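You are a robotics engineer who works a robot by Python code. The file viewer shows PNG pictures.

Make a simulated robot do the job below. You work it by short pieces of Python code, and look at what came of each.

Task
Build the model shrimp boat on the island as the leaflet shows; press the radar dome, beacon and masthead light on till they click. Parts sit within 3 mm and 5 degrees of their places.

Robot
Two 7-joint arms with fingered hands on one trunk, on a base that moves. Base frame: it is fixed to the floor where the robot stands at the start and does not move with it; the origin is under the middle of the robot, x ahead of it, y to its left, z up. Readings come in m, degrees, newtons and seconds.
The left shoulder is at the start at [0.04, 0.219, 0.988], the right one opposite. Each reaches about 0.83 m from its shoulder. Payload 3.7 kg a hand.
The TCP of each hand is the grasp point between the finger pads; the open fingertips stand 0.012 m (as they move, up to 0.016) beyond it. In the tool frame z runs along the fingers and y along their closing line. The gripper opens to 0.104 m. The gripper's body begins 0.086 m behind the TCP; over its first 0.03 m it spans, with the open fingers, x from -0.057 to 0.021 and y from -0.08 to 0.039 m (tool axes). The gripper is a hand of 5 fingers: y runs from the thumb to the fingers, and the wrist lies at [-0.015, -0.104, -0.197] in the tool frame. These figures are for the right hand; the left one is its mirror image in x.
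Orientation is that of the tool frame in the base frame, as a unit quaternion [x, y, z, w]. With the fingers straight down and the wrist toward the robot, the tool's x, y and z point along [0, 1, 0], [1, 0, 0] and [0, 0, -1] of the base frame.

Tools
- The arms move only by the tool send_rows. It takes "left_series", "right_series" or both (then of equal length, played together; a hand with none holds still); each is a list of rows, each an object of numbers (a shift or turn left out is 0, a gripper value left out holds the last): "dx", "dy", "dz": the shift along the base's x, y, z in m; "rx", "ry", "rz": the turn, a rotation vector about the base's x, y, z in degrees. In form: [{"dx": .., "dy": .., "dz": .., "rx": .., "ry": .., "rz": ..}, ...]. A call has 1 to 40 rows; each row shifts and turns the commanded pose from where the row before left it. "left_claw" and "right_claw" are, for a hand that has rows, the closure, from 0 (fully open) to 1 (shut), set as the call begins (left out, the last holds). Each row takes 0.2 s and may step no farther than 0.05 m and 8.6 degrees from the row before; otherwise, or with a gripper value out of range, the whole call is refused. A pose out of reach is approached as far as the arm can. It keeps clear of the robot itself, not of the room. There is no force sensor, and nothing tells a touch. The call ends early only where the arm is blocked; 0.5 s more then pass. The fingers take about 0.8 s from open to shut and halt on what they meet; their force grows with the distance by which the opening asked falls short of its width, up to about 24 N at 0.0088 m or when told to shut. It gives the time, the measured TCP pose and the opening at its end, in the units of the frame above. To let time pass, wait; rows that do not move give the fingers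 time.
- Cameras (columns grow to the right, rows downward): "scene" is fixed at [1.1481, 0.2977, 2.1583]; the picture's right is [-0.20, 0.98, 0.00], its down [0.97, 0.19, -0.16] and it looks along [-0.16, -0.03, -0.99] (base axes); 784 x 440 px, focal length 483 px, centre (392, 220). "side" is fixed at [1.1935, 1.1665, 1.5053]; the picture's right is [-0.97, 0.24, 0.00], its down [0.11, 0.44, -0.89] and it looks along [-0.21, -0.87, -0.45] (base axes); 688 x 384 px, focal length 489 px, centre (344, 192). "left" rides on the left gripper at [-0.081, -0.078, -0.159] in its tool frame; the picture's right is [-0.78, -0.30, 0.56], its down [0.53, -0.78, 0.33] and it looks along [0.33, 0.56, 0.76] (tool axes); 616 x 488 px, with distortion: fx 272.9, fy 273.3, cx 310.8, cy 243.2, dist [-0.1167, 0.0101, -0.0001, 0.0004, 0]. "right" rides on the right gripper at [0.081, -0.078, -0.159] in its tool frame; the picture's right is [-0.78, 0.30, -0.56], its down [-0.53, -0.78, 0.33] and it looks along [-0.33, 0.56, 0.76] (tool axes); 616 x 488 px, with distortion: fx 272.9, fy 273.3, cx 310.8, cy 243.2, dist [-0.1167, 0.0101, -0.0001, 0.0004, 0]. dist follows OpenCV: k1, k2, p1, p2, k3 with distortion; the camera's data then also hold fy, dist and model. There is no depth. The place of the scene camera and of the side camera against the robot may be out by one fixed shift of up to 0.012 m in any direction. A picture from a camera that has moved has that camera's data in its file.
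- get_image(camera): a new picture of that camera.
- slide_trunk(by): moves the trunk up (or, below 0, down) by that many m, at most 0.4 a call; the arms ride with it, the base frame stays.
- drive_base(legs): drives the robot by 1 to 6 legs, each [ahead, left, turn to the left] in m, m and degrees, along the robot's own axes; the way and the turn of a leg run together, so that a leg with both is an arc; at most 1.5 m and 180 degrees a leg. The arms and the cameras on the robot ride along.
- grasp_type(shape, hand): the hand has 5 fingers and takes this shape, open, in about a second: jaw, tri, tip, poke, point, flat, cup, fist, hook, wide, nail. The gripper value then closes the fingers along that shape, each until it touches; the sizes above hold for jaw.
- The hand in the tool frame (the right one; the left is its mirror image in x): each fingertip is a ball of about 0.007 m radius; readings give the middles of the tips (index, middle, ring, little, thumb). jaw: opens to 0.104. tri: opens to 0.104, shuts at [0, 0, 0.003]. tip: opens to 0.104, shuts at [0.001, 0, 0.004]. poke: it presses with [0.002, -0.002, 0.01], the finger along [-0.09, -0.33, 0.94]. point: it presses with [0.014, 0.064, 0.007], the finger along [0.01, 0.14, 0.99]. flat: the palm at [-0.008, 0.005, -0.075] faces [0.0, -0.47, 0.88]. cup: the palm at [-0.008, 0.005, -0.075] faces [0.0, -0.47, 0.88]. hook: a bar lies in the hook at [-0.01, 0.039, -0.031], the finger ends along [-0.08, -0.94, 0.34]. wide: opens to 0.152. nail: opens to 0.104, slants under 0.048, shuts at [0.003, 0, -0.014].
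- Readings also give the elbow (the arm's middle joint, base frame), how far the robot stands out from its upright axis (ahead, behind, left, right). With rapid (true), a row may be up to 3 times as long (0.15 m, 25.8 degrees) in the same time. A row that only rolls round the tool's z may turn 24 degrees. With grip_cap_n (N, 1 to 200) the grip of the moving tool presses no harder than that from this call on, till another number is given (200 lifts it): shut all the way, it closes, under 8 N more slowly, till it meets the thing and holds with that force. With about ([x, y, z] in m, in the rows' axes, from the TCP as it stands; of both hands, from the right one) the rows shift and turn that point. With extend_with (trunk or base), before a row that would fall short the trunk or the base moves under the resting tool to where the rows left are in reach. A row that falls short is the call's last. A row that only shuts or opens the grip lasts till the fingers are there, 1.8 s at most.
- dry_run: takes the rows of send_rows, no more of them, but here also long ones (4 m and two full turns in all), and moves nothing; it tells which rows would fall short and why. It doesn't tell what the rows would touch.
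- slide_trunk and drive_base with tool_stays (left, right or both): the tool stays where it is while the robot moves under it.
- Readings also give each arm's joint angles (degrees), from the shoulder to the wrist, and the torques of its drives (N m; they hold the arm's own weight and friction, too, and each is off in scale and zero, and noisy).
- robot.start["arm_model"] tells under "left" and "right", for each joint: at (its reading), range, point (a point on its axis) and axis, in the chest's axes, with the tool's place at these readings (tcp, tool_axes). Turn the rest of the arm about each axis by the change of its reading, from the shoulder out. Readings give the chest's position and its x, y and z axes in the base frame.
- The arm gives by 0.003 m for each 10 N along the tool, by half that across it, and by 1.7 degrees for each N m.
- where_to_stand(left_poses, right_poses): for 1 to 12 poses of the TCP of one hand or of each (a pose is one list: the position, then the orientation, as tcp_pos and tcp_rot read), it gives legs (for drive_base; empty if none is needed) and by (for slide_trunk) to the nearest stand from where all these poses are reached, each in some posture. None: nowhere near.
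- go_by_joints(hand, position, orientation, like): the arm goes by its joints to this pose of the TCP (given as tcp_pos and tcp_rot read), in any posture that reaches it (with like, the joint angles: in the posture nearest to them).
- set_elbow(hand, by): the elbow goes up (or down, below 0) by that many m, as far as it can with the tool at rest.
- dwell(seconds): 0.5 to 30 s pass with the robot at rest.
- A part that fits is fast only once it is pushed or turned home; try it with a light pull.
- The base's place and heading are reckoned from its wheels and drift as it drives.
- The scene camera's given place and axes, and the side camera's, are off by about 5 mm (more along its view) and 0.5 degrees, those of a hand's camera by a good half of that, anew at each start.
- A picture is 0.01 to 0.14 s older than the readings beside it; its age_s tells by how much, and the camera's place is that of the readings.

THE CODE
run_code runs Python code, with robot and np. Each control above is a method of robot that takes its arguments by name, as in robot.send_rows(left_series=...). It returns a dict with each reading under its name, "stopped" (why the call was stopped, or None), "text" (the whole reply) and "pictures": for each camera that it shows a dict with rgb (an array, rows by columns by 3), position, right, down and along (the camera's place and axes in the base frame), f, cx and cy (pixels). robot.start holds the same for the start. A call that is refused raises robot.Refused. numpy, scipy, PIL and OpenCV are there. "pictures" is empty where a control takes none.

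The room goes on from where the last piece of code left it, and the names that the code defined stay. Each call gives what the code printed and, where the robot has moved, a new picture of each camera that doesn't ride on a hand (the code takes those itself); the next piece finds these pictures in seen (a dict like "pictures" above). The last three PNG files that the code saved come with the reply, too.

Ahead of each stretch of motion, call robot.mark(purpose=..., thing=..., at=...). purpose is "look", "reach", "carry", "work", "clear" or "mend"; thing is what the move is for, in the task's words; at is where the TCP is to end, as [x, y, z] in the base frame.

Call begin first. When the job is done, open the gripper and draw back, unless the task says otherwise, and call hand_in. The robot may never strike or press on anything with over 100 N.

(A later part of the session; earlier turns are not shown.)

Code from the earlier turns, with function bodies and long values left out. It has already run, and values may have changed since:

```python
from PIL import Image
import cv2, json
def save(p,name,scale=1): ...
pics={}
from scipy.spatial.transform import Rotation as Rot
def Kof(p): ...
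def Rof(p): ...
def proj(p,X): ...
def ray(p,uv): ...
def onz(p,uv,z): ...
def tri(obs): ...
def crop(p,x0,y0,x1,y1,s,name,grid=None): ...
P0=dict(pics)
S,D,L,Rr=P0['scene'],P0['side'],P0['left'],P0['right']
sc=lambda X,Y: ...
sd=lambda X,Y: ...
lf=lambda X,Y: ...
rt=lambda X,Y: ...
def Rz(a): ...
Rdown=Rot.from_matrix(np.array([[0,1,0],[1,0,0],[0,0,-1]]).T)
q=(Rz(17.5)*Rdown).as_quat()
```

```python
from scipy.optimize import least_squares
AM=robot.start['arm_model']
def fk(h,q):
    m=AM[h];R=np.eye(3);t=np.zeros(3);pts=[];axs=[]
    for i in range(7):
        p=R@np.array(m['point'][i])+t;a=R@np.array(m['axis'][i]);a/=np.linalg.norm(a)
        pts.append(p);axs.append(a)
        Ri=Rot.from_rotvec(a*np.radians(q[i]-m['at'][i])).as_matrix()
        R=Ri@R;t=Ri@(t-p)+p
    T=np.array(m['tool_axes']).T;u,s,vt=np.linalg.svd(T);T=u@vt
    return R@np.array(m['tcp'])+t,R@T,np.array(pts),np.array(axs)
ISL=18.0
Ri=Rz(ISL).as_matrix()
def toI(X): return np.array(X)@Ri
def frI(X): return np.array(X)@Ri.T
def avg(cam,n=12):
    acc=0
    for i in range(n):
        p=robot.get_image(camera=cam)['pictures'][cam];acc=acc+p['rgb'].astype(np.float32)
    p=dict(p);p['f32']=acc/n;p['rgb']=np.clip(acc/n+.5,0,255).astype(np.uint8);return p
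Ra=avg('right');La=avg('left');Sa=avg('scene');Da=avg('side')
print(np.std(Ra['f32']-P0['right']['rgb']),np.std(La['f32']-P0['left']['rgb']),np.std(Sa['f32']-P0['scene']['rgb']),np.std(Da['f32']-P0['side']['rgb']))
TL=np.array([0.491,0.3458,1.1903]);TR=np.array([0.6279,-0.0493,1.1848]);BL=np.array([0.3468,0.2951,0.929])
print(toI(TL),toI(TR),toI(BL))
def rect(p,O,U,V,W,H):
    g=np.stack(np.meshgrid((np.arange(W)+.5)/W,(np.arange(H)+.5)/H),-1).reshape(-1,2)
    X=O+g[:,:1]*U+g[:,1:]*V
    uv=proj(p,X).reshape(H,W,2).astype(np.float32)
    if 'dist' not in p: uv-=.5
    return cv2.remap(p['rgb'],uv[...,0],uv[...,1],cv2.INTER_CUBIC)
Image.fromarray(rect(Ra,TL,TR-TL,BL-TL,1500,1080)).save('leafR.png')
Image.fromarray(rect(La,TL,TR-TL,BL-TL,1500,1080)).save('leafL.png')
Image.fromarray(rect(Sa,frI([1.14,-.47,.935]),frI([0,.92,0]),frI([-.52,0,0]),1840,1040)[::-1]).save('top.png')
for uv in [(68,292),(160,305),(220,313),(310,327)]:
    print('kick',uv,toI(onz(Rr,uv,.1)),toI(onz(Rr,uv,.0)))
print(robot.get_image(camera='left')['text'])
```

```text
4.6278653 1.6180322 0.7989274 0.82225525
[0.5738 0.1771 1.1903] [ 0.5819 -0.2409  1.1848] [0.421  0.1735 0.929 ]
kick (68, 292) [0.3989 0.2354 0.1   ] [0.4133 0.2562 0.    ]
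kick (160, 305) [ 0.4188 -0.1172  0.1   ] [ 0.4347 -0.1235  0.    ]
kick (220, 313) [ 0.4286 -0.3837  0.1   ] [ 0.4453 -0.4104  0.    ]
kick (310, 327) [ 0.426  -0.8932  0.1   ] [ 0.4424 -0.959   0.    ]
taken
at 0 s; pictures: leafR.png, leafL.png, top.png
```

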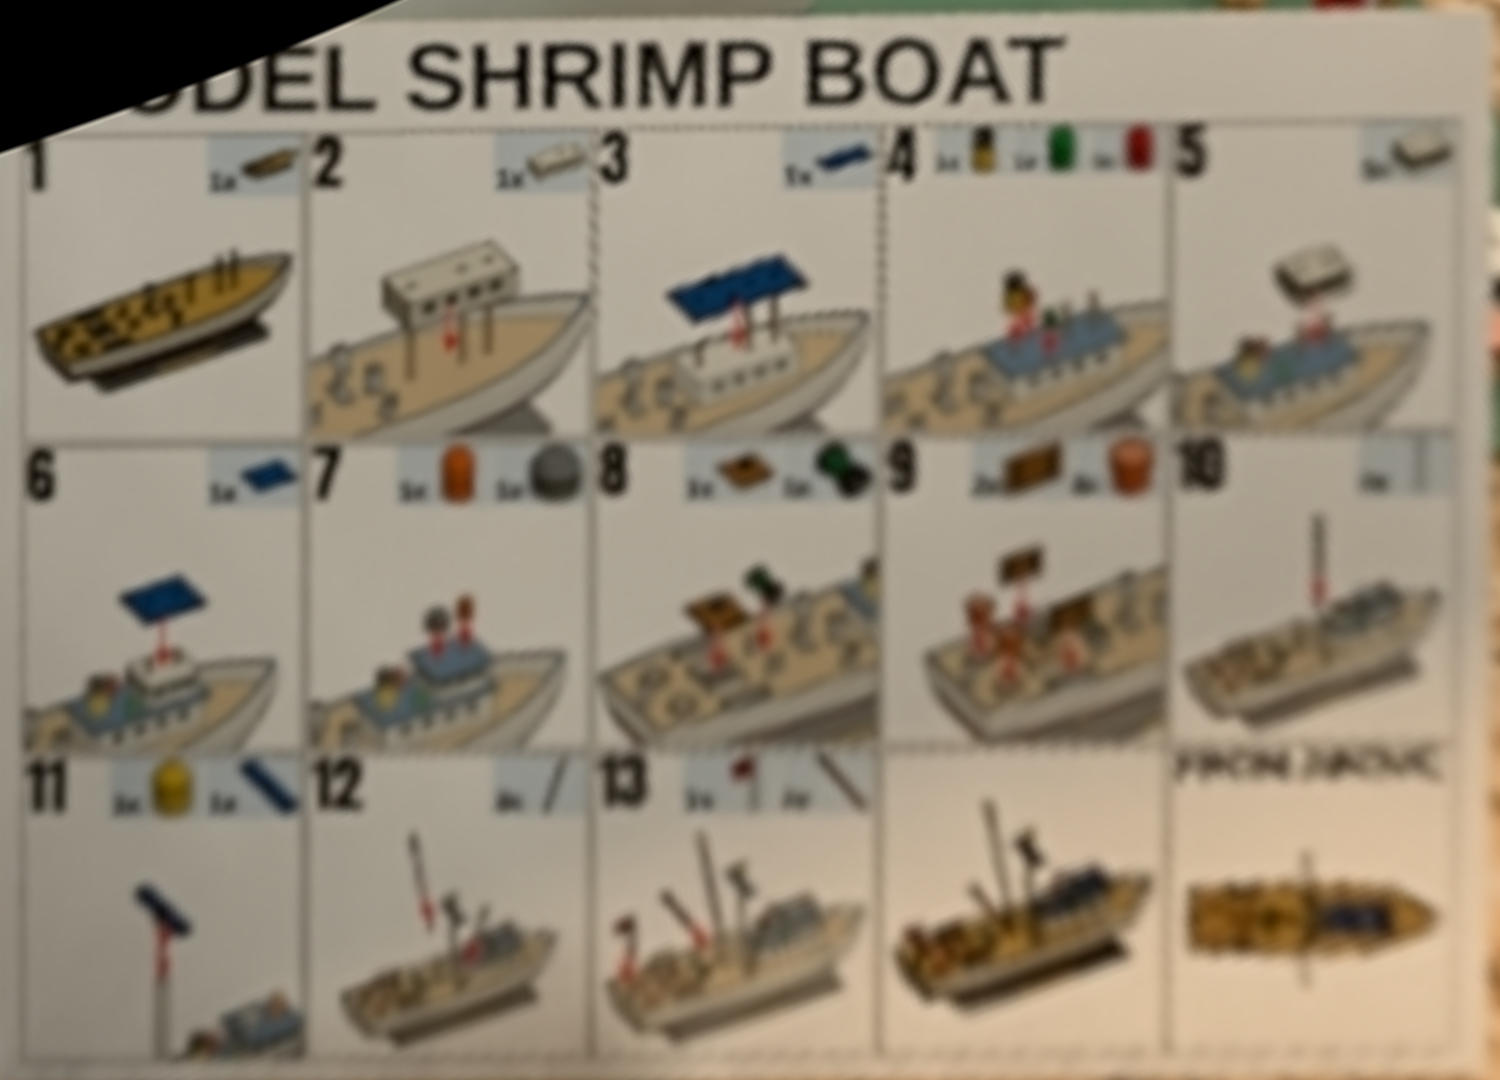

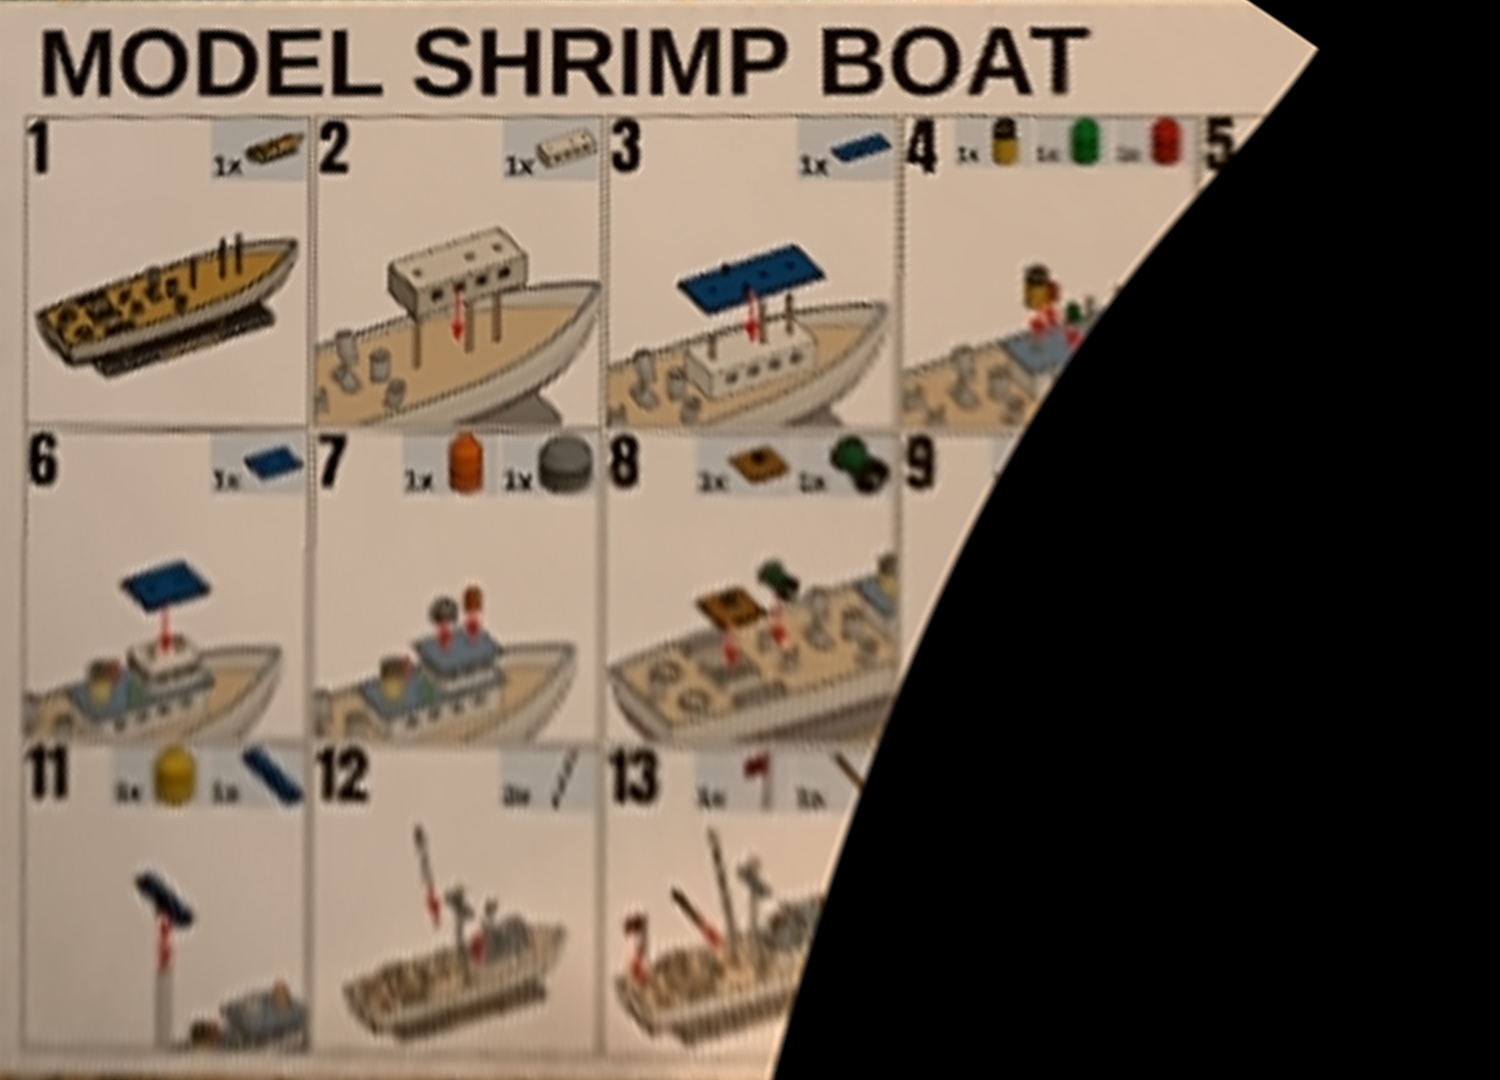

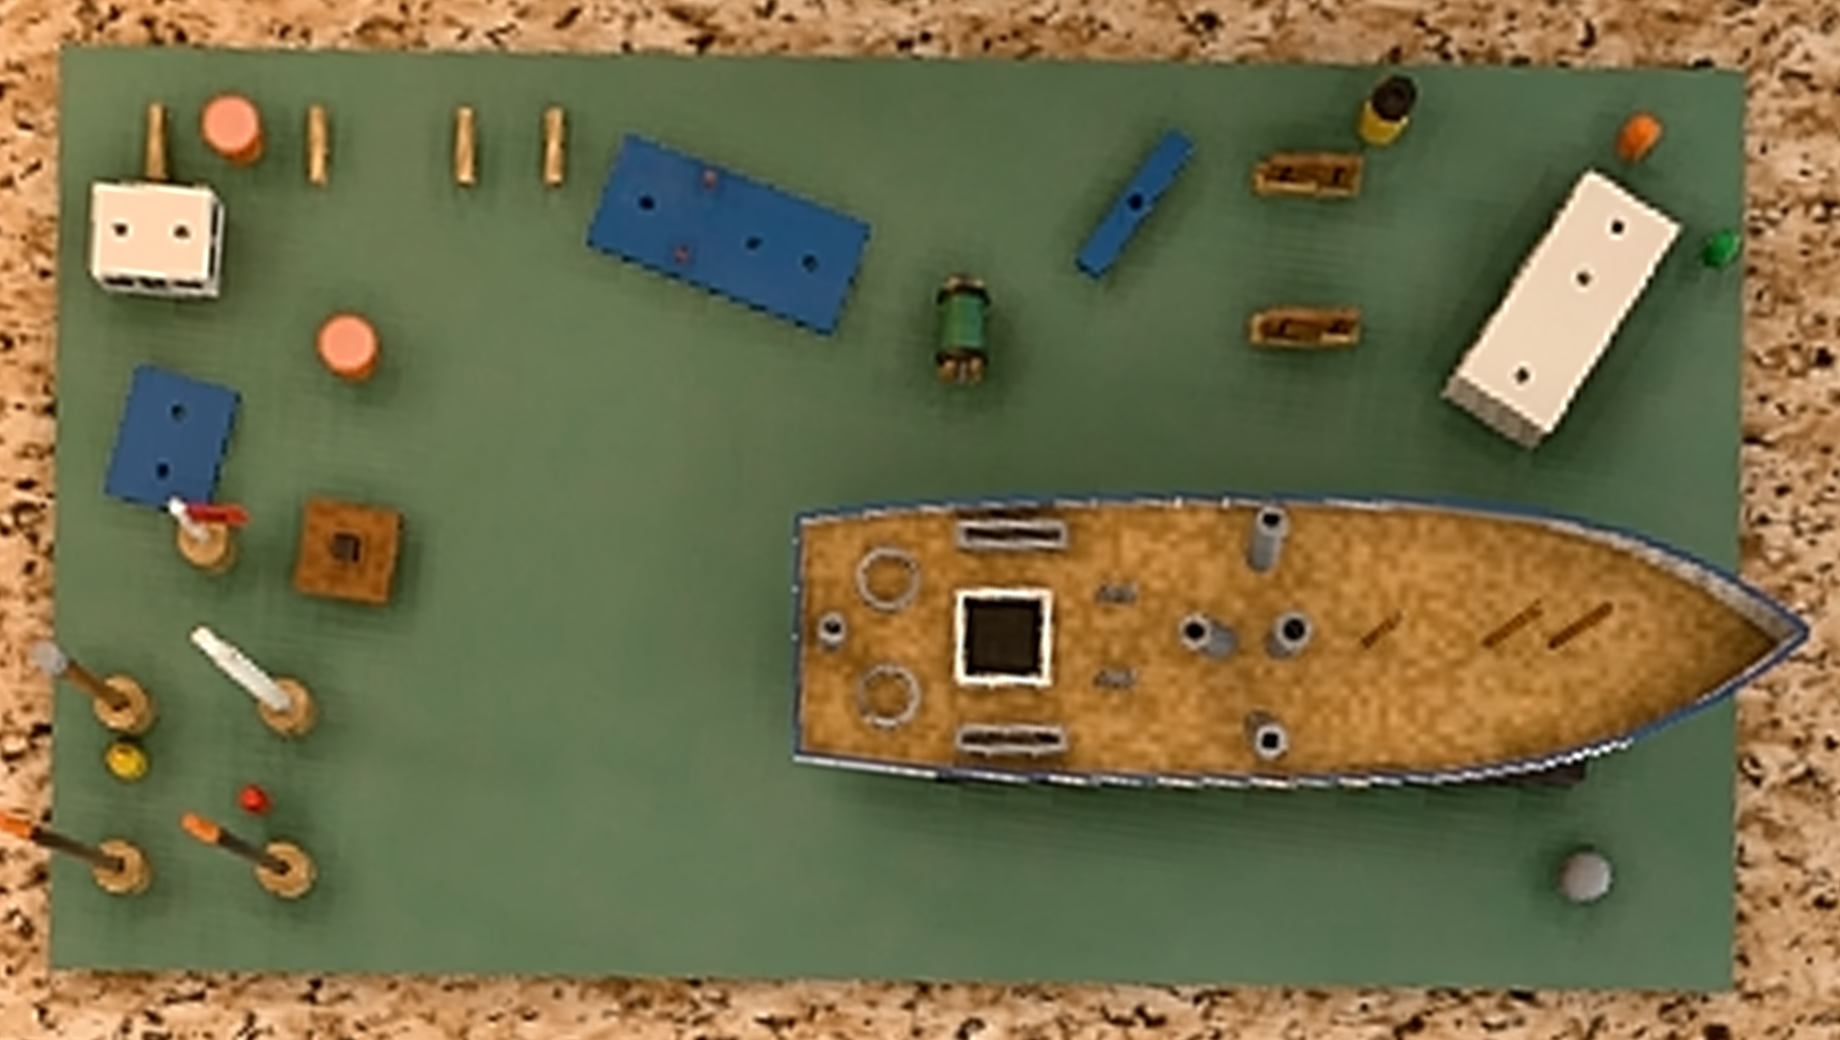

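```python
CAML=dict(t=np.array([-0.081,-0.078,-0.159]))
def pose(r,h='left'): return np.array(r[h+'_tcp_pos'],float),Rot.from_quat(r[h+'_tcp_rot']).as_matrix()
st=robot.get_image(camera='left');pT,RT=pose(st);pl=st['pictures']['left']
CAML['t']=RT.T@(pl['position']-pT);CAML['R']=Rof(pl)@RT   # rows: right, down, along in tool axes
print(CAML)
def camat(p,R,C=None):
    C=C or CAML
    M=C['R']@R.T
    return dict(position=p+R@C['t'],right=M[0],down=M[1],along=M[2],f=C.get('f',272.9),fy=C.get('fy',273.3),cx=C.get('cx',310.8),cy=C.get('cy',243.2),dist=C.get('dist',pl['dist']))
handpoly=(np.array([(0,455),(100,465),(230,345),(330,292),(400,310),(462,335),(445,365),(400,395),(430,460),(480,510),(538,565),(530,605),(430,575),(320,525),(290,600),(225,670),(215,732),(0,732)])/1.5).astype(np.float32)
U=TR-TL;V=BL-TL;N=np.cross(V,U);N/=np.linalg.norm(N);print(toI(N))
cells=np.array([TL+U*u+V*v for u in np.linspace(.03,.97,9) for v in np.linspace(.12,.97,5)])
hp=np.array([[x,y,z] for x in(-.024,.058) for y in(-.068,.074) for z in(-.06,.011)])
def score(x,sel,ret=False):
    p=x[:3];R=Rot.from_rotvec(x[3:]).as_matrix()@Rdown.as_matrix();c=camat(p,R)
    X=cells[sel]
    if ((X-c['position'])@c['along']).min()<.05: return 1e3
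    uv=proj(c,X);J1=(proj(c,X+U/np.linalg.norm(U)*.001)-uv);J2=(proj(c,X+V/np.linalg.norm(V)*.001)-uv)
    sv=np.linalg.svd(np.stack([J1,J2],-1))[1][:,1]
    pen=np.maximum(0,np.maximum(np.abs(uv[:,0]-308)-300,np.abs(uv[:,1]-244)-238)).sum()
    pen+=sum(max(0,cv2.pointPolygonTest(handpoly,(float(a),float(b)),True)+5) for a,b in uv)
    H=p+hp@R.T;cl=min(((H-TL)@N).min(),(H[:,2]-.925).min())
    pen+=max(0,.04-cl)*5000
    if ret: return sv.min(),sv.mean(),pen,cl,toI(p),toI(c['position'])
    return -sv.min()-sv.mean()+pen*.02+.1*np.sum(x[3:]**2)
from scipy.optimize import minimize
rng=np.random.default_rng(0)
for sel in [np.arange(45),np.arange(15,45)]:
    best=None
    for k in range(10):
        x0=np.r_[frI([.35,.05,1.08])+rng.normal(0,.03,3),np.array([0,-.3,.3])+rng.normal(0,.25,3)]
        o=minimize(score,x0,args=(sel,),method='Nelder-Mead',options=dict(maxiter=1200))
        if best is None or o.fun<best.fun: best=o
    print(best.x,np.degrees(best.x[3:]),score(best.x,sel,True))
    if len(sel)==45: view1=best.x
    else: view2=best.x
```

```text
Traceback (most recent call last):
  File "code7", line 4, in <module>
    st=robot.get_image(camera='left');pT,RT=pose(st);pl=st['pictures']['left']
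                                            ~~~~^^^^
  File "code7", line 3, in pose
    def pose(r,h='left'): return np.array(r[h+'_tcp_pos'],float),Rot.from_quat(r[h+'_tcp_rot']).as_matrix()
                                          ~^^^^^^^^^^^^^^
KeyError: 'left_tcp_pos'
at 0 s; pictures: none, as the robot has not moved
```

```python
print(st.keys())
pT,RT=pose(robot.start);pl=st['pictures']['left']
CAML['t']=RT.T@(pl['position']-pT);CAML['R']=Rof(pl)@RT   # rows: right, down, along in tool axes
print(CAML)
def camat(p,R,C=None):
    C=C or CAML
    M=C['R']@R.T
    return dict(position=p+R@C['t'],right=M[0],down=M[1],along=M[2],f=C.get('f',272.9),fy=C.get('fy',273.3),cx=C.get('cx',310.8),cy=C.get('cy',243.2),dist=C.get('dist',pl['dist']))
handpoly=(np.array([(0,455),(100,465),(230,345),(330,292),(400,310),(462,335),(445,365),(400,395),(430,460),(480,510),(538,565),(530,605),(430,575),(320,525),(290,600),(225,670),(215,732),(0,732)])/1.5).astype(np.float32)
U=TR-TL;V=BL-TL;N=np.cross(V,U);N/=np.linalg.norm(N);print(toI(N))
cells=np.array([TL+U*u+V*v for u in np.linspace(.03,.97,9) for v in np.linspace(.12,.97,5)])
hp=np.array([[x,y,z] for x in(-.024,.058) for y in(-.068,.074) for z in(-.06,.011)])
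def score(x,sel,ret=False):
    p=x[:3];R=Rot.from_rotvec(x[3:]).as_matrix()@Rdown.as_matrix();c=camat(p,R)
    X=cells[sel]
    if ((X-c['position'])@c['along']).min()<.05: return 1e3
    uv=proj(c,X);J1=(proj(c,X+U/np.linalg.norm(U)*.001)-uv);J2=(proj(c,X+V/np.linalg.norm(V)*.001)-uv)
    sv=np.linalg.svd(np.stack([J1,J2],-1))[1][:,1]
    pen=np.maximum(0,np.maximum(np.abs(uv[:,0]-308)-300,np.abs(uv[:,1]-244)-238)).sum()
    pen+=sum(max(0,cv2.pointPolygonTest(handpoly,(float(a),float(b)),True)+5) for a,b in uv)
    H=p+hp@R.T;cl=min(((H-TL)@N).min(),(H[:,2]-.925).min())
    pen+=max(0,.04-cl)*5000
    if ret: return sv.min(),sv.mean(),pen,cl,toI(p),toI(c['position'])
    return -sv.min()-sv.mean()+pen*.02+.1*np.sum(x[3:]**2)
from scipy.optimize import minimize
rng=np.random.default_rng(0)
for sel in [np.arange(45),np.arange(15,45)]:
    best=None
    for k in range(10):
        x0=np.r_[frI([.35,.05,1.08])+rng.normal(0,.03,3),np.array([0,-.3,.3])+rng.normal(0,.25,3)]
        o=minimize(score,x0,args=(sel,),method='Nelder-Mead',options=dict(maxiter=1200))
        if best is None or o.fun<best.fun: best=o
    print(best.x,np.degrees(best.x[3:]),score(best.x,sel,True))
    if len(sel)==45: view1=best.x
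    else: view2=best.x
print(score(np.r_[pT,0,0,0],np.arange(20),True))
```

```text
dict_keys(['stopped', 'text', 'taken', 'pictures'])
{'t': array([-0.0821, -0.08  , -0.1593]), 'R': array([[-0.7759, -0.2952,  0.5576],
       [ 0.5345, -0.7772,  0.3322],
       [ 0.3352,  0.5557,  0.7608]])}
[-0.8628 -0.0234  0.5049]
[ 0.267   0.2     1.0552 -0.2117 -0.4547  0.4308] [-12.1302 -26.0532  24.6851] (np.float64(0.6294083688464436), np.float64(0.773241201445681), np.float64(0.0), np.float64(0.0779625002880786), array([0.3158, 0.1077, 1.0552]), array([0.1825, 0.0539, 1.1889]))
[ 0.3589  0.1218  1.0235 -0.2412 -0.5413  0.6504] [-13.8175 -31.0158  37.2664] (np.float64(0.8671185953821221), np.float64(1.0259444509436784), np.float64(0.0), np.float64(0.04000127213320033), array([0.379 , 0.005 , 1.0235]), array([ 0.2522, -0.0659,  1.1554]))
(np.float64(0.32805916550809466), np.float64(0.6004480200391644), np.float64(604.5332586796986), np.float64(-0.08090665173593972), array([0.588 , 0.1724, 1.2174]), array([0.4866, 0.1191, 1.3767]))
at 0 s; pictures: none, as the robot has not moved
```

```python
import time
t=time.time();Ra=avg('right',60);print(time.time()-t)
def deconv(img,sig,nsr=.002):
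    pad=16;im=np.pad(img,((pad,pad),(pad,pad),(0,0)),mode='reflect')
    H,W=im.shape[:2];fy=np.fft.fftfreq(H)[:,None];fx=np.fft.fftfreq(W)[None]
    G=np.exp(-2*np.pi**2*sig**2*(fx**2+fy**2))
    F=G/(G**2+nsr)*(1+nsr)
    return np.real(np.fft.ifft2(np.fft.fft2(im,axes=(0,1))*F[...,None],axes=(0,1)))[pad:-pad,pad:-pad]
p=dict(Ra);p['rgb']=np.clip(deconv(Ra['f32'],0.95,.003),0,255).astype(np.uint8)
Image.fromarray(rect(p,TL,TR-TL,BL-TL,1500,1080)).save('leafR.png')
```

```text
20.302950620651245
at 0 s; pictures: leafR.png
```

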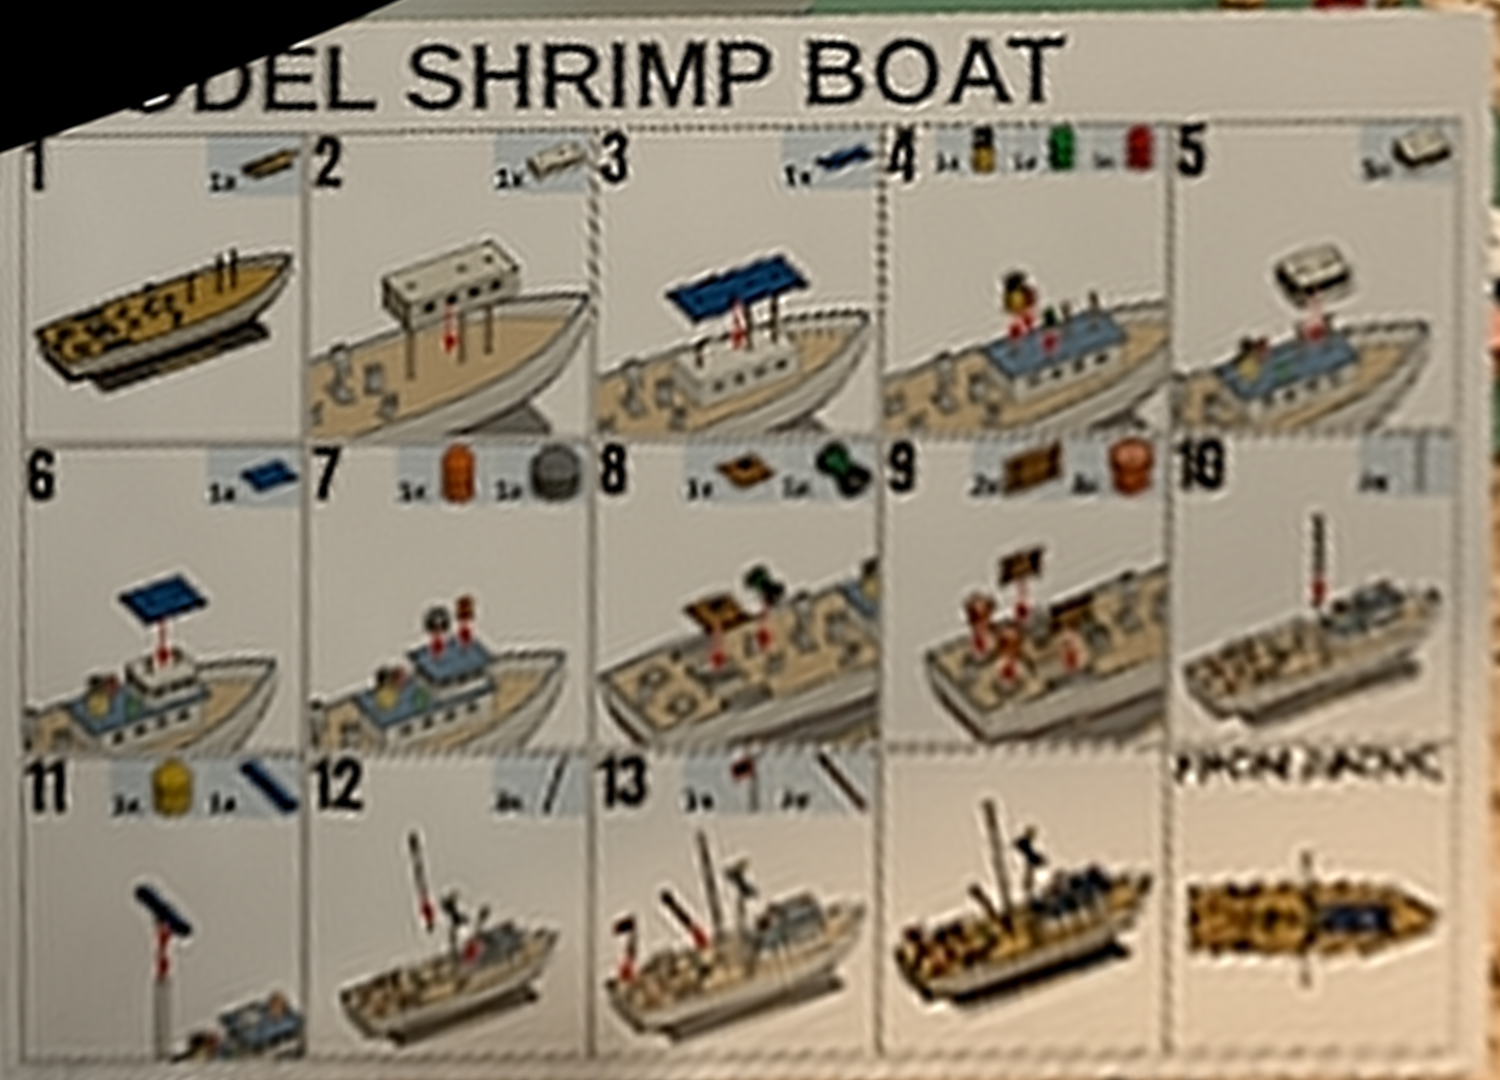

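```python
pR,RR=pose(robot.start,'right');pr=P0['right']
CAMR=dict(t=RR.T@(pr['position']-pR),R=Rof(pr)@RR)
hpolyR=handpoly.copy();hpolyR[:,0]=618-hpolyR[:,0]
hpR=np.array([[x,y,z] for x in np.linspace(-.058,.024,3) for y in np.linspace(-.068,.074,4) for z in(-.129,-.06,.011)])
Ul,Vl=np.linalg.norm(U),np.linalg.norm(V);Un,Vn=U/Ul,V/Vl
def dleaf(X):
    X=np.atleast_2d(X)-TL;u=np.clip(X@Un,0,Ul);v=np.clip(X@Vn,0,Vl)
    return np.linalg.norm(X-u[:,None]*Un-v[:,None]*Vn,axis=1)
cellsR=np.array([TL+U*u+V*v for u in np.linspace(.4,.97,5) for v in np.linspace(.2,.97,5)])
def scoreR(x,ret=False):
    p=x[:3];R=Rot.from_rotvec(x[3:]).as_matrix()@Rdown.as_matrix();c=camat(p,R,CAMR)
    X=cellsR
    if ((X-c['position'])@c['along']).min()<.04: return 1e3
    uv=proj(c,X);J1=(proj(c,X+Un*.001)-uv);J2=(proj(c,X+Vn*.001)-uv)
    sv=np.linalg.svd(np.stack([J1,J2],-1))[1][:,1]
    pen=np.maximum(0,np.maximum(np.abs(uv[:,0]-308)-300,np.abs(uv[:,1]-244)-238)).sum()
    pen+=sum(max(0,cv2.pointPolygonTest(hpolyR,(float(a),float(b)),True)+3) for a,b in uv)
    H=p+hpR@R.T;cl=min(dleaf(H).min(),(H[:,2]-.925).min())
    pen+=max(0,.035-cl)*5000
    if ret: return sv.min(),sv.mean(),pen,cl,toI(p),toI(c['position'])
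    return -sv.min()-sv.mean()+pen*.02+.3*np.sum(x[3:]**2)
res=[]
for k in range(12):
    x0=np.r_[frI([.42,-.27,1.05])+rng.normal(0,.03,3),np.array([0.2,-.3,.3])+rng.normal(0,.25,3)]
    o=minimize(scoreR,x0,method='Nelder-Mead',options=dict(maxiter=1500));res.append(o)
res.sort(key=lambda o:o.fun)
for o in res[:4]: print(o.fun,o.x[:3],np.degrees(o.x[3:]),scoreR(o.x,True))
viewR=res[0].x
def rows_between(p0,R0,p1,R1,step=.04,astep=7.5,n=None):
    d=p1-p0;rv=Rot.from_matrix(R1@R0.T).as_rotvec(degrees=True)
    n=n or max(1,int(np.ceil(max(np.linalg.norm(d)/step,np.linalg.norm(rv)/astep))))
    return [dict(dx=d[0]/n,dy=d[1]/n,dz=d[2]/n,rx=rv[0]/n,ry=rv[1]/n,rz=rv[2]/n) for i in range(n)]
R1=Rot.from_rotvec(viewR[3:]).as_matrix()@Rdown.as_matrix()
rows=rows_between(pR,RR,viewR[:3],R1)
print(robot.dry_run(right_series=rows)['text'])
```

```text
-1.838867319187417 [ 0.4362 -0.0813  1.0205] [ 17.4669 -26.1971  -2.7025] (np.float64(0.8373915101504232), np.float64(1.092740558941069), np.float64(0.0), np.float64(0.035000178783865174), array([ 0.3897, -0.2121,  1.0205]), array([ 0.2671, -0.1263,  1.1463]))
-1.7982549547415716 [ 0.4584 -0.0974  1.0514] [ 15.2753 -24.3246  16.2021] (np.float64(0.8978161678690016), np.float64(0.9998229587733486), np.float64(0.0), np.float64(0.035000532052110796), array([ 0.4059, -0.2343,  1.0514]), array([ 0.2629, -0.1766,  1.1715]))
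-1.7374645252387226 [ 0.4411 -0.0629  1.0495] [ 10.1306 -23.7471  -5.5493] (np.float64(0.7014594959295936), np.float64(1.099746646324814), np.float64(0.0007010277749373017), np.float64(0.035861656510915725), array([ 0.4   , -0.1961,  1.0495]), array([ 0.2951, -0.0909,  1.1767]))
-1.7248038789761417 [ 0.4672 -0.0988  1.0667] [  9.8258 -26.181   25.3093] (np.float64(0.8789569195127926), np.float64(0.9758483076543335), np.float64(5.418784360333717e-05), np.float64(0.03516256153615607), array([ 0.4138, -0.2384,  1.0667]), array([ 0.2603, -0.1847,  1.1753]))
every row is in reach
right fingertips at the last pose, as now bent (base frame): [[0.488, -0.083, 1.044], [0.49, -0.099, 1.039], [0.488, -0.116, 1.037], [0.478, -0.135, 1.048], [0.383, -0.075, 0.993]]
at 0 s; pictures: scene, side
```

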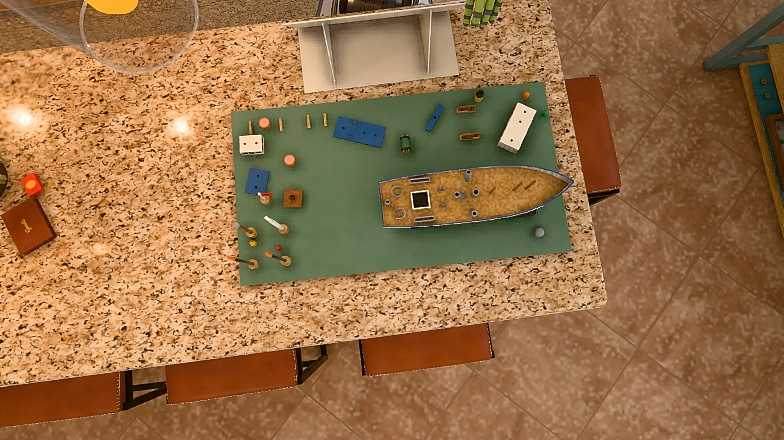

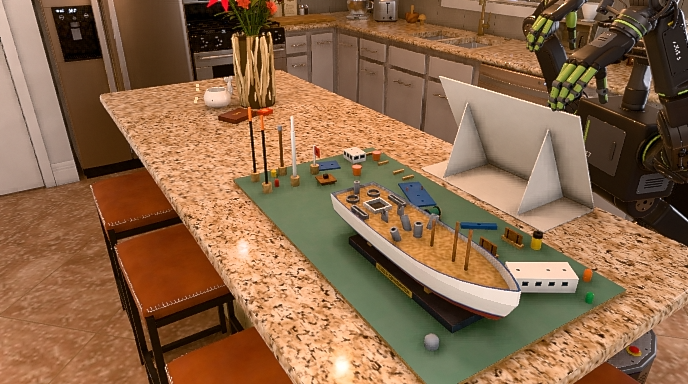

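```python
LOG=[]
def brief(r,h='left'):
    p,R=pose(r,h)
    print('t',r['time_s'],'stop',r['stopped'],h,p,'q',r[h+'_tcp_rot'],'w',r[h+'_gripper_width'],'J',r[h+'_joint angles'],'elb',r[h+'_elbow'],'chest',r['chest position'],'base',r['robot x, y, heading'])
robot.mark(purpose='look',thing='leaflet',at=[float(v) for v in viewR[:3]])
r=robot.send_rows(right_series=rows);LOG.append(r);brief(r,'right');print(r['text'])
Rb=avg('right',30)
p=dict(Rb);p['rgb']=np.clip(deconv(Rb['f32'],0.95,.004),0,255).astype(np.uint8)
save(p,'right.png',1.5)
Image.fromarray(rect(p,TL+U*.35+V*.08,U*.67,V*.94,1400,1400)).save('leafR.png')
```

```text
t 2.5 stop None right [ 0.4363 -0.0839  1.0185] q [0.698, 0.663, 0.266, 0.054] w 0.1039 J [129.3, 45.7, -94.4, 134.5, -118.6, 77.8, -74.5] elb [0.2202, -0.4319, 1.1361] chest [0.0005, -0.0001, 0.9861] base [-0.0011, -0.0009, -0.0]
time_s: 2.5
left_tcp_pos: [0.5049, 0.3452, 1.2174]
left_tcp_rot: [0.707, 0.707, -0.002, 0.0]
left_gripper_width: 0.1036
left_shape: jaw
left_fingertips: [[-0.0054, 0.0583, 0.0033], [0.0109, 0.0589, 0.004], [0.0282, 0.0603, -0.0001], [0.0425, 0.0575, -0.0185], [-0.0004, -0.0584, 0.0022]]
left_joint angles: [126.4, 32.6, -53.2, 46.3, 62.7, -115.1, 7.5]
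left_joint torques: [12.89, -3.47, 2.17, 2.27, -0.18, 0.8, -0.07]
left_elbow: [0.2556, 0.3778, 1.1616]
right_tcp_pos: [0.4363, -0.0839, 1.0185]
right_tcp_rot: [0.698, 0.663, 0.266, 0.054]
right_gripper_width: 0.1039
right_shape: jaw
right_fingertips: [[0.006, 0.0578, 0.0034], [-0.0106, 0.0592, 0.0043], [-0.0278, 0.0592, 0.0], [-0.0427, 0.0569, -0.0189], [-0.0004, -0.059, 0.0017]]
right_joint angles: [129.3, 45.7, -94.4, 134.5, -118.6, 77.8, -74.5]
right_joint torques: [10.32, -2.4, 4.48, -4.96, -1.06, -0.12, -0.16]
right_elbow: [0.2202, -0.4319, 1.1361]
right joints allow a turn about the tool's z of: [290.0, -60.0]
trunk travel left (down, up): [-0.225, 0.246]
robot x, y, heading: [-0.0011, -0.0009, -0.0]
stands out: [0.582, 0.428, 0.452, 0.496]
chest position: [0.0005, -0.0001, 0.9861]
chest axes: [[1.0, 0.0, -0.0011], [0.0, 1.0, -0.0004], [0.0011, 0.0004, 1.0]]
at 2 s; pictures: scene, side, right.png, leafR.png
```

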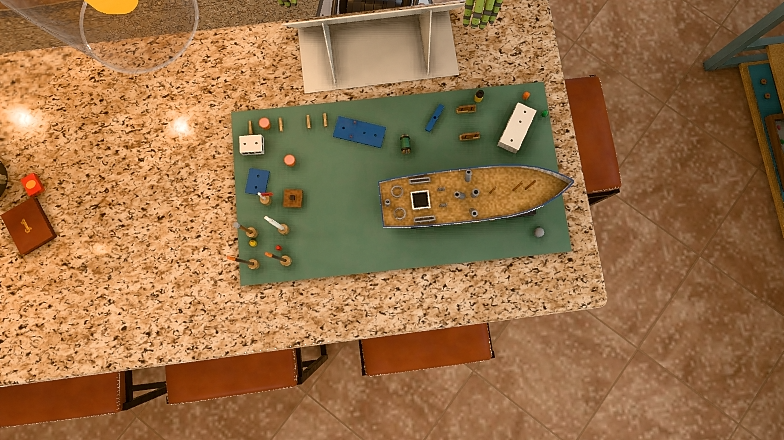

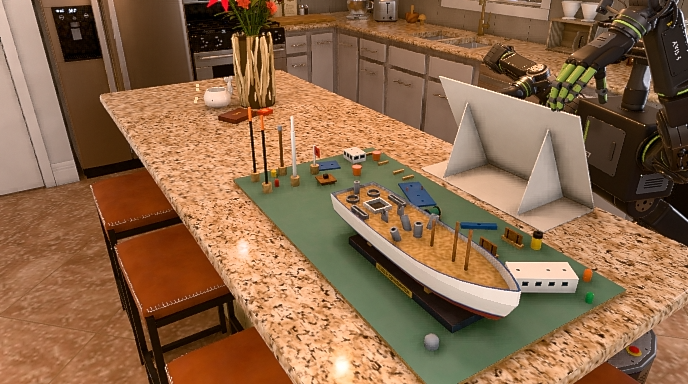

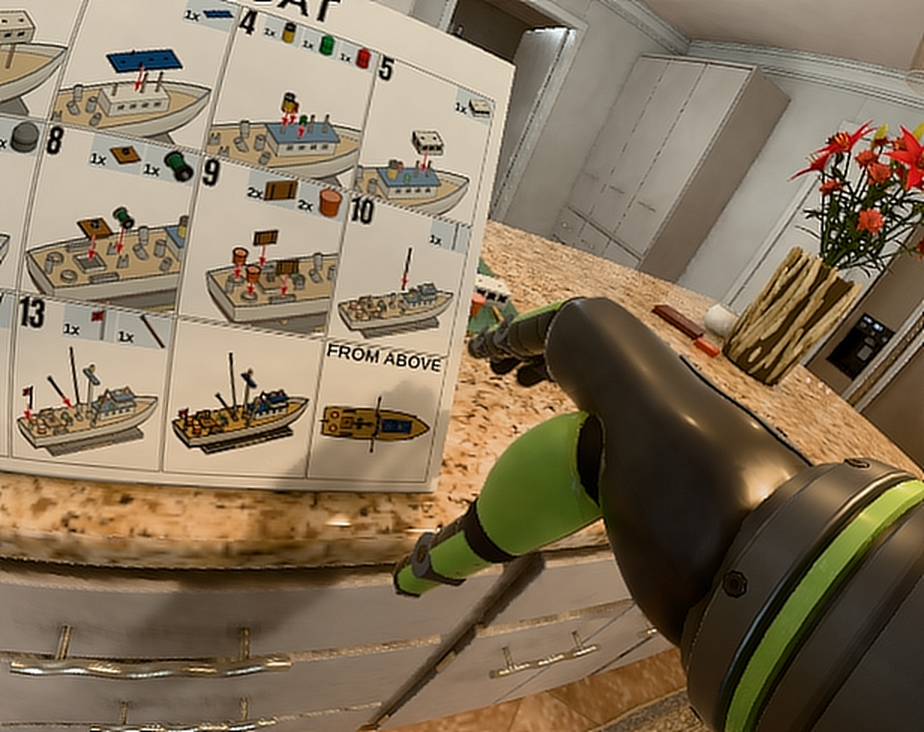

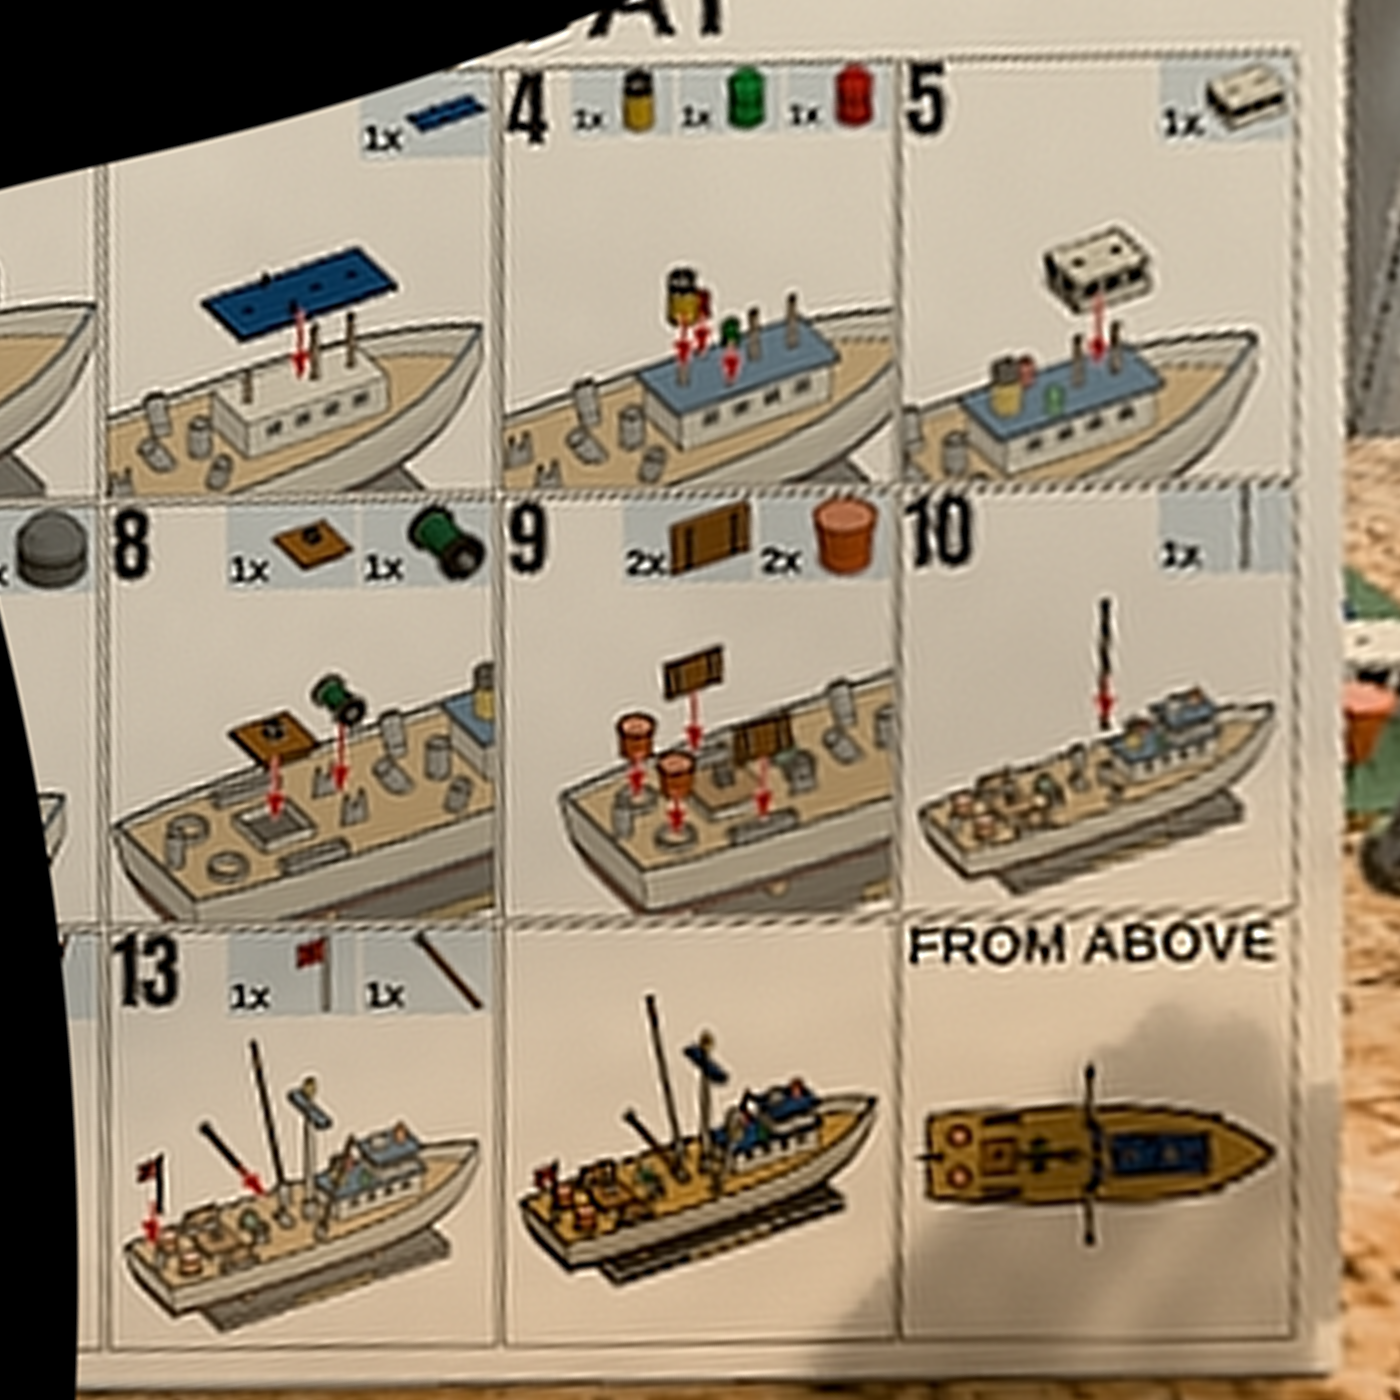

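```python
pa=dict(Ra);pa['rgb']=np.clip(deconv(Ra['f32'],0.95,.003),0,255).astype(np.uint8)
pb=dict(Rb);pb['rgb']=np.clip(deconv(Rb['f32'],0.95,.004),0,255).astype(np.uint8)
crop(pa,0,230,350,488,3,'a.png',20)
crop(pb,0,330,440,488,2.4,'b.png',20)
```

```text
at 2 s; pictures: a.png, b.png
```

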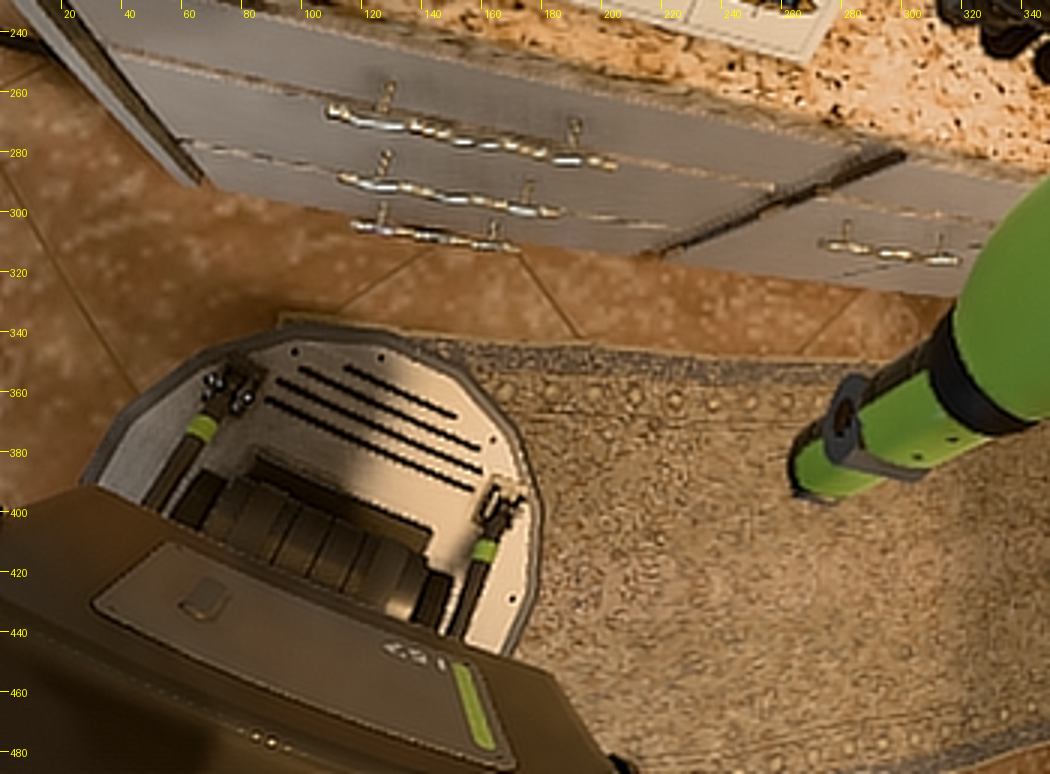

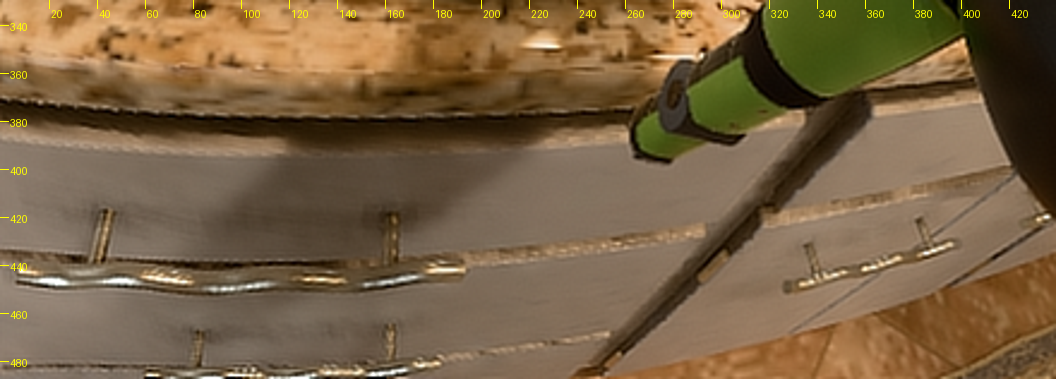

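```python
A=lambda X,Y:np.array([X/3-.5,Y/3+230-.5]);B=lambda X,Y:np.array([X/2.4-.5,Y/2.4+330-.5])
for n,a,b in [('post1 foot',(390,85),(108,212)),('post1 top',(383,122),(97,277)),('post2 foot',(577,122),(392,214)),('post2 top',(570,160),(392,279)),('h2 foot',(529,185),(390,326)),('h2 top',(524,209),(390,369)),('door h',(846,246),(817,277))]:
    X,e=tri([(pa,A(*a)),(pb,B(*b))]);print(n,toI(X),e)
d=ray(pa,A(490,243));print('low handle',[toI(pa['position']+d*t) for t in (1.0,1.1,1.2)])
rim=[(80,480),(120,410),(200,352),(290,323),(380,330),(460,368),(520,430),(545,510),(540,590),(512,650)]
for z in (.2,.25,.3):
    print(z,[np.round(np.linalg.norm(onz(pa,A(*q),z)[:2]),3) for q in rim])
print(tri([(pa,A(295,352)),(La,np.array([873/1.5,583/1.5]))]))
crop(La,520,330,616,488,5,'a.png',20)
```

```text
post1 foot [0.4013 0.0082 0.7587] [array([ 0.4, -0.6]), array([-0.5,  1.3])]
post1 top [0.3726 0.0056 0.7583] [array([-0.,  0.]), array([ 0. , -0.1])]
post2 foot [ 0.4042 -0.125   0.7618] [array([ 0.1, -0.1]), array([-0.1,  0.3])]
post2 top [ 0.3757 -0.127   0.7533] [array([-0.,  0.]), array([ 0. , -0.1])]
h2 foot [ 0.4037 -0.126   0.5205] [array([ 0.3, -0.9]), array([-0.2,  1.7])]
h2 top [ 0.3781 -0.1271  0.5107] [array([ 0., -0.]), array([0., 0.])]
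door h [ 0.3834 -0.4549  0.59  ] [array([ 0. , -0.2]), array([0.1, 0.4])]
low handle [array([ 0.3527, -0.1097,  0.4162]), array([ 0.3668, -0.1172,  0.3175]), array([ 0.3809, -0.1247,  0.2188])]
0.2 [np.float64(0.265), np.float64(0.266), np.float64(0.261), np.float64(0.261), np.float64(0.257), np.float64(0.255), np.float64(0.261), np.float64(0.264), np.float64(0.267), np.float64(0.262)]
0.25 [np.float64(0.254), np.float64(0.258), np.float64(0.256), np.float64(0.258), np.float64(0.255), np.float64(0.253), np.float64(0.257), np.float64(0.257), np.float64(0.256), np.float64(0.249)]
0.3 [np.float64(0.243), np.float64(0.25), np.float64(0.251), np.float64(0.255), np.float64(0.253), np.float64(0.251), np.float64(0.253), np.float64(0.249), np.float64(0.246), np.float64(0.236)]
(array([0.2061, 0.1075, 0.3238]), [array([ 7. , -3.4]), array([-0.6,  8. ])])
at 2 s; pictures: a.png
```

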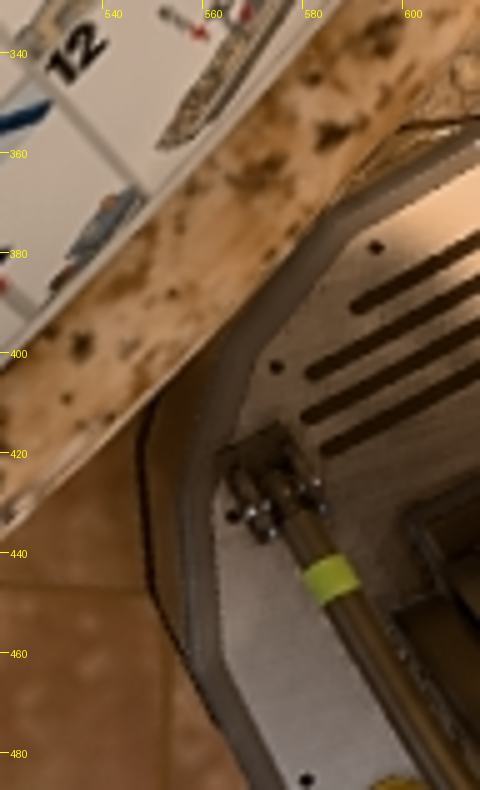

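```python
for z in (.05,.1,.15): X=onz(La,(548,430),z);print(z,X,np.linalg.norm(X[:2]))
print(onz(La,(558,440),.25))
p_,R_,pts,axs=fk('right',r['right_joint angles']);print(p_+r['chest position'],r['right_tcp_pos'],pts[3]+r['chest position'],r['right_elbow'])
p_,R_,pts,axs=fk('left',[0]*7);print(p_,R_);print(pts);print(axs)
def Rtool(psi,lam=0,pit=0):
    # island frame; psi yaw of tool y, lam>0 leans the body to tool -x, pit>0 lifts the finger side (wrist lower)
    return (Rz(psi)*Rdown*Rot.from_euler('y',lam,degrees=True)*Rot.from_euler('x',-pit,degrees=True)).as_matrix()
print(Rtool(0,20)@np.array([0,0,-1]),Rtool(0,0,20)@np.array([0,1,0]))
```

```text
0.05 [0.0946 0.2281 0.05  ] 0.24693870510267132
0.1 [0.1071 0.2295 0.1   ] 0.253221003220365
0.15 [0.1196 0.2308 0.15  ] 0.2599599596208131
[0.1052 0.2205 0.25  ]
[ 0.4345 -0.084   1.0195] [0.4363, -0.0839, 1.0185] [ 0.2231 -0.4335  1.1346] [0.2202, -0.4319, 1.1361]
[ 0.0046  0.204  -0.8297] [[ 0.0002  0.7991 -0.6012]
 [ 1.      0.0004  0.0009]
 [ 0.001  -0.6012 -0.7991]]
[[ 0.0393  0.1496  0.0008]
 [ 0.0392  0.2181  0.0009]
 [ 0.0394  0.2182 -0.0943]
 [ 0.0595  0.2184 -0.3163]
 [ 0.0396  0.2185 -0.41  ]
 [ 0.0397  0.2187 -0.6092]
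 [ 0.0397  0.2187 -0.6642]]
[[ 0.     -1.     -0.001 ]
 [ 1.      0.      0.0007]
 [-0.0007 -0.001   1.    ]
 [-0.0001 -1.     -0.001 ]
 [-0.0008 -0.0011  1.    ]
 [-0.0001 -1.     -0.001 ]
 [-0.0008 -0.001   1.    ]]
[ 0.     -0.342   0.9397] [0.9397 0.     0.342 ]
at 2 s; pictures: none, as the robot has not moved
```

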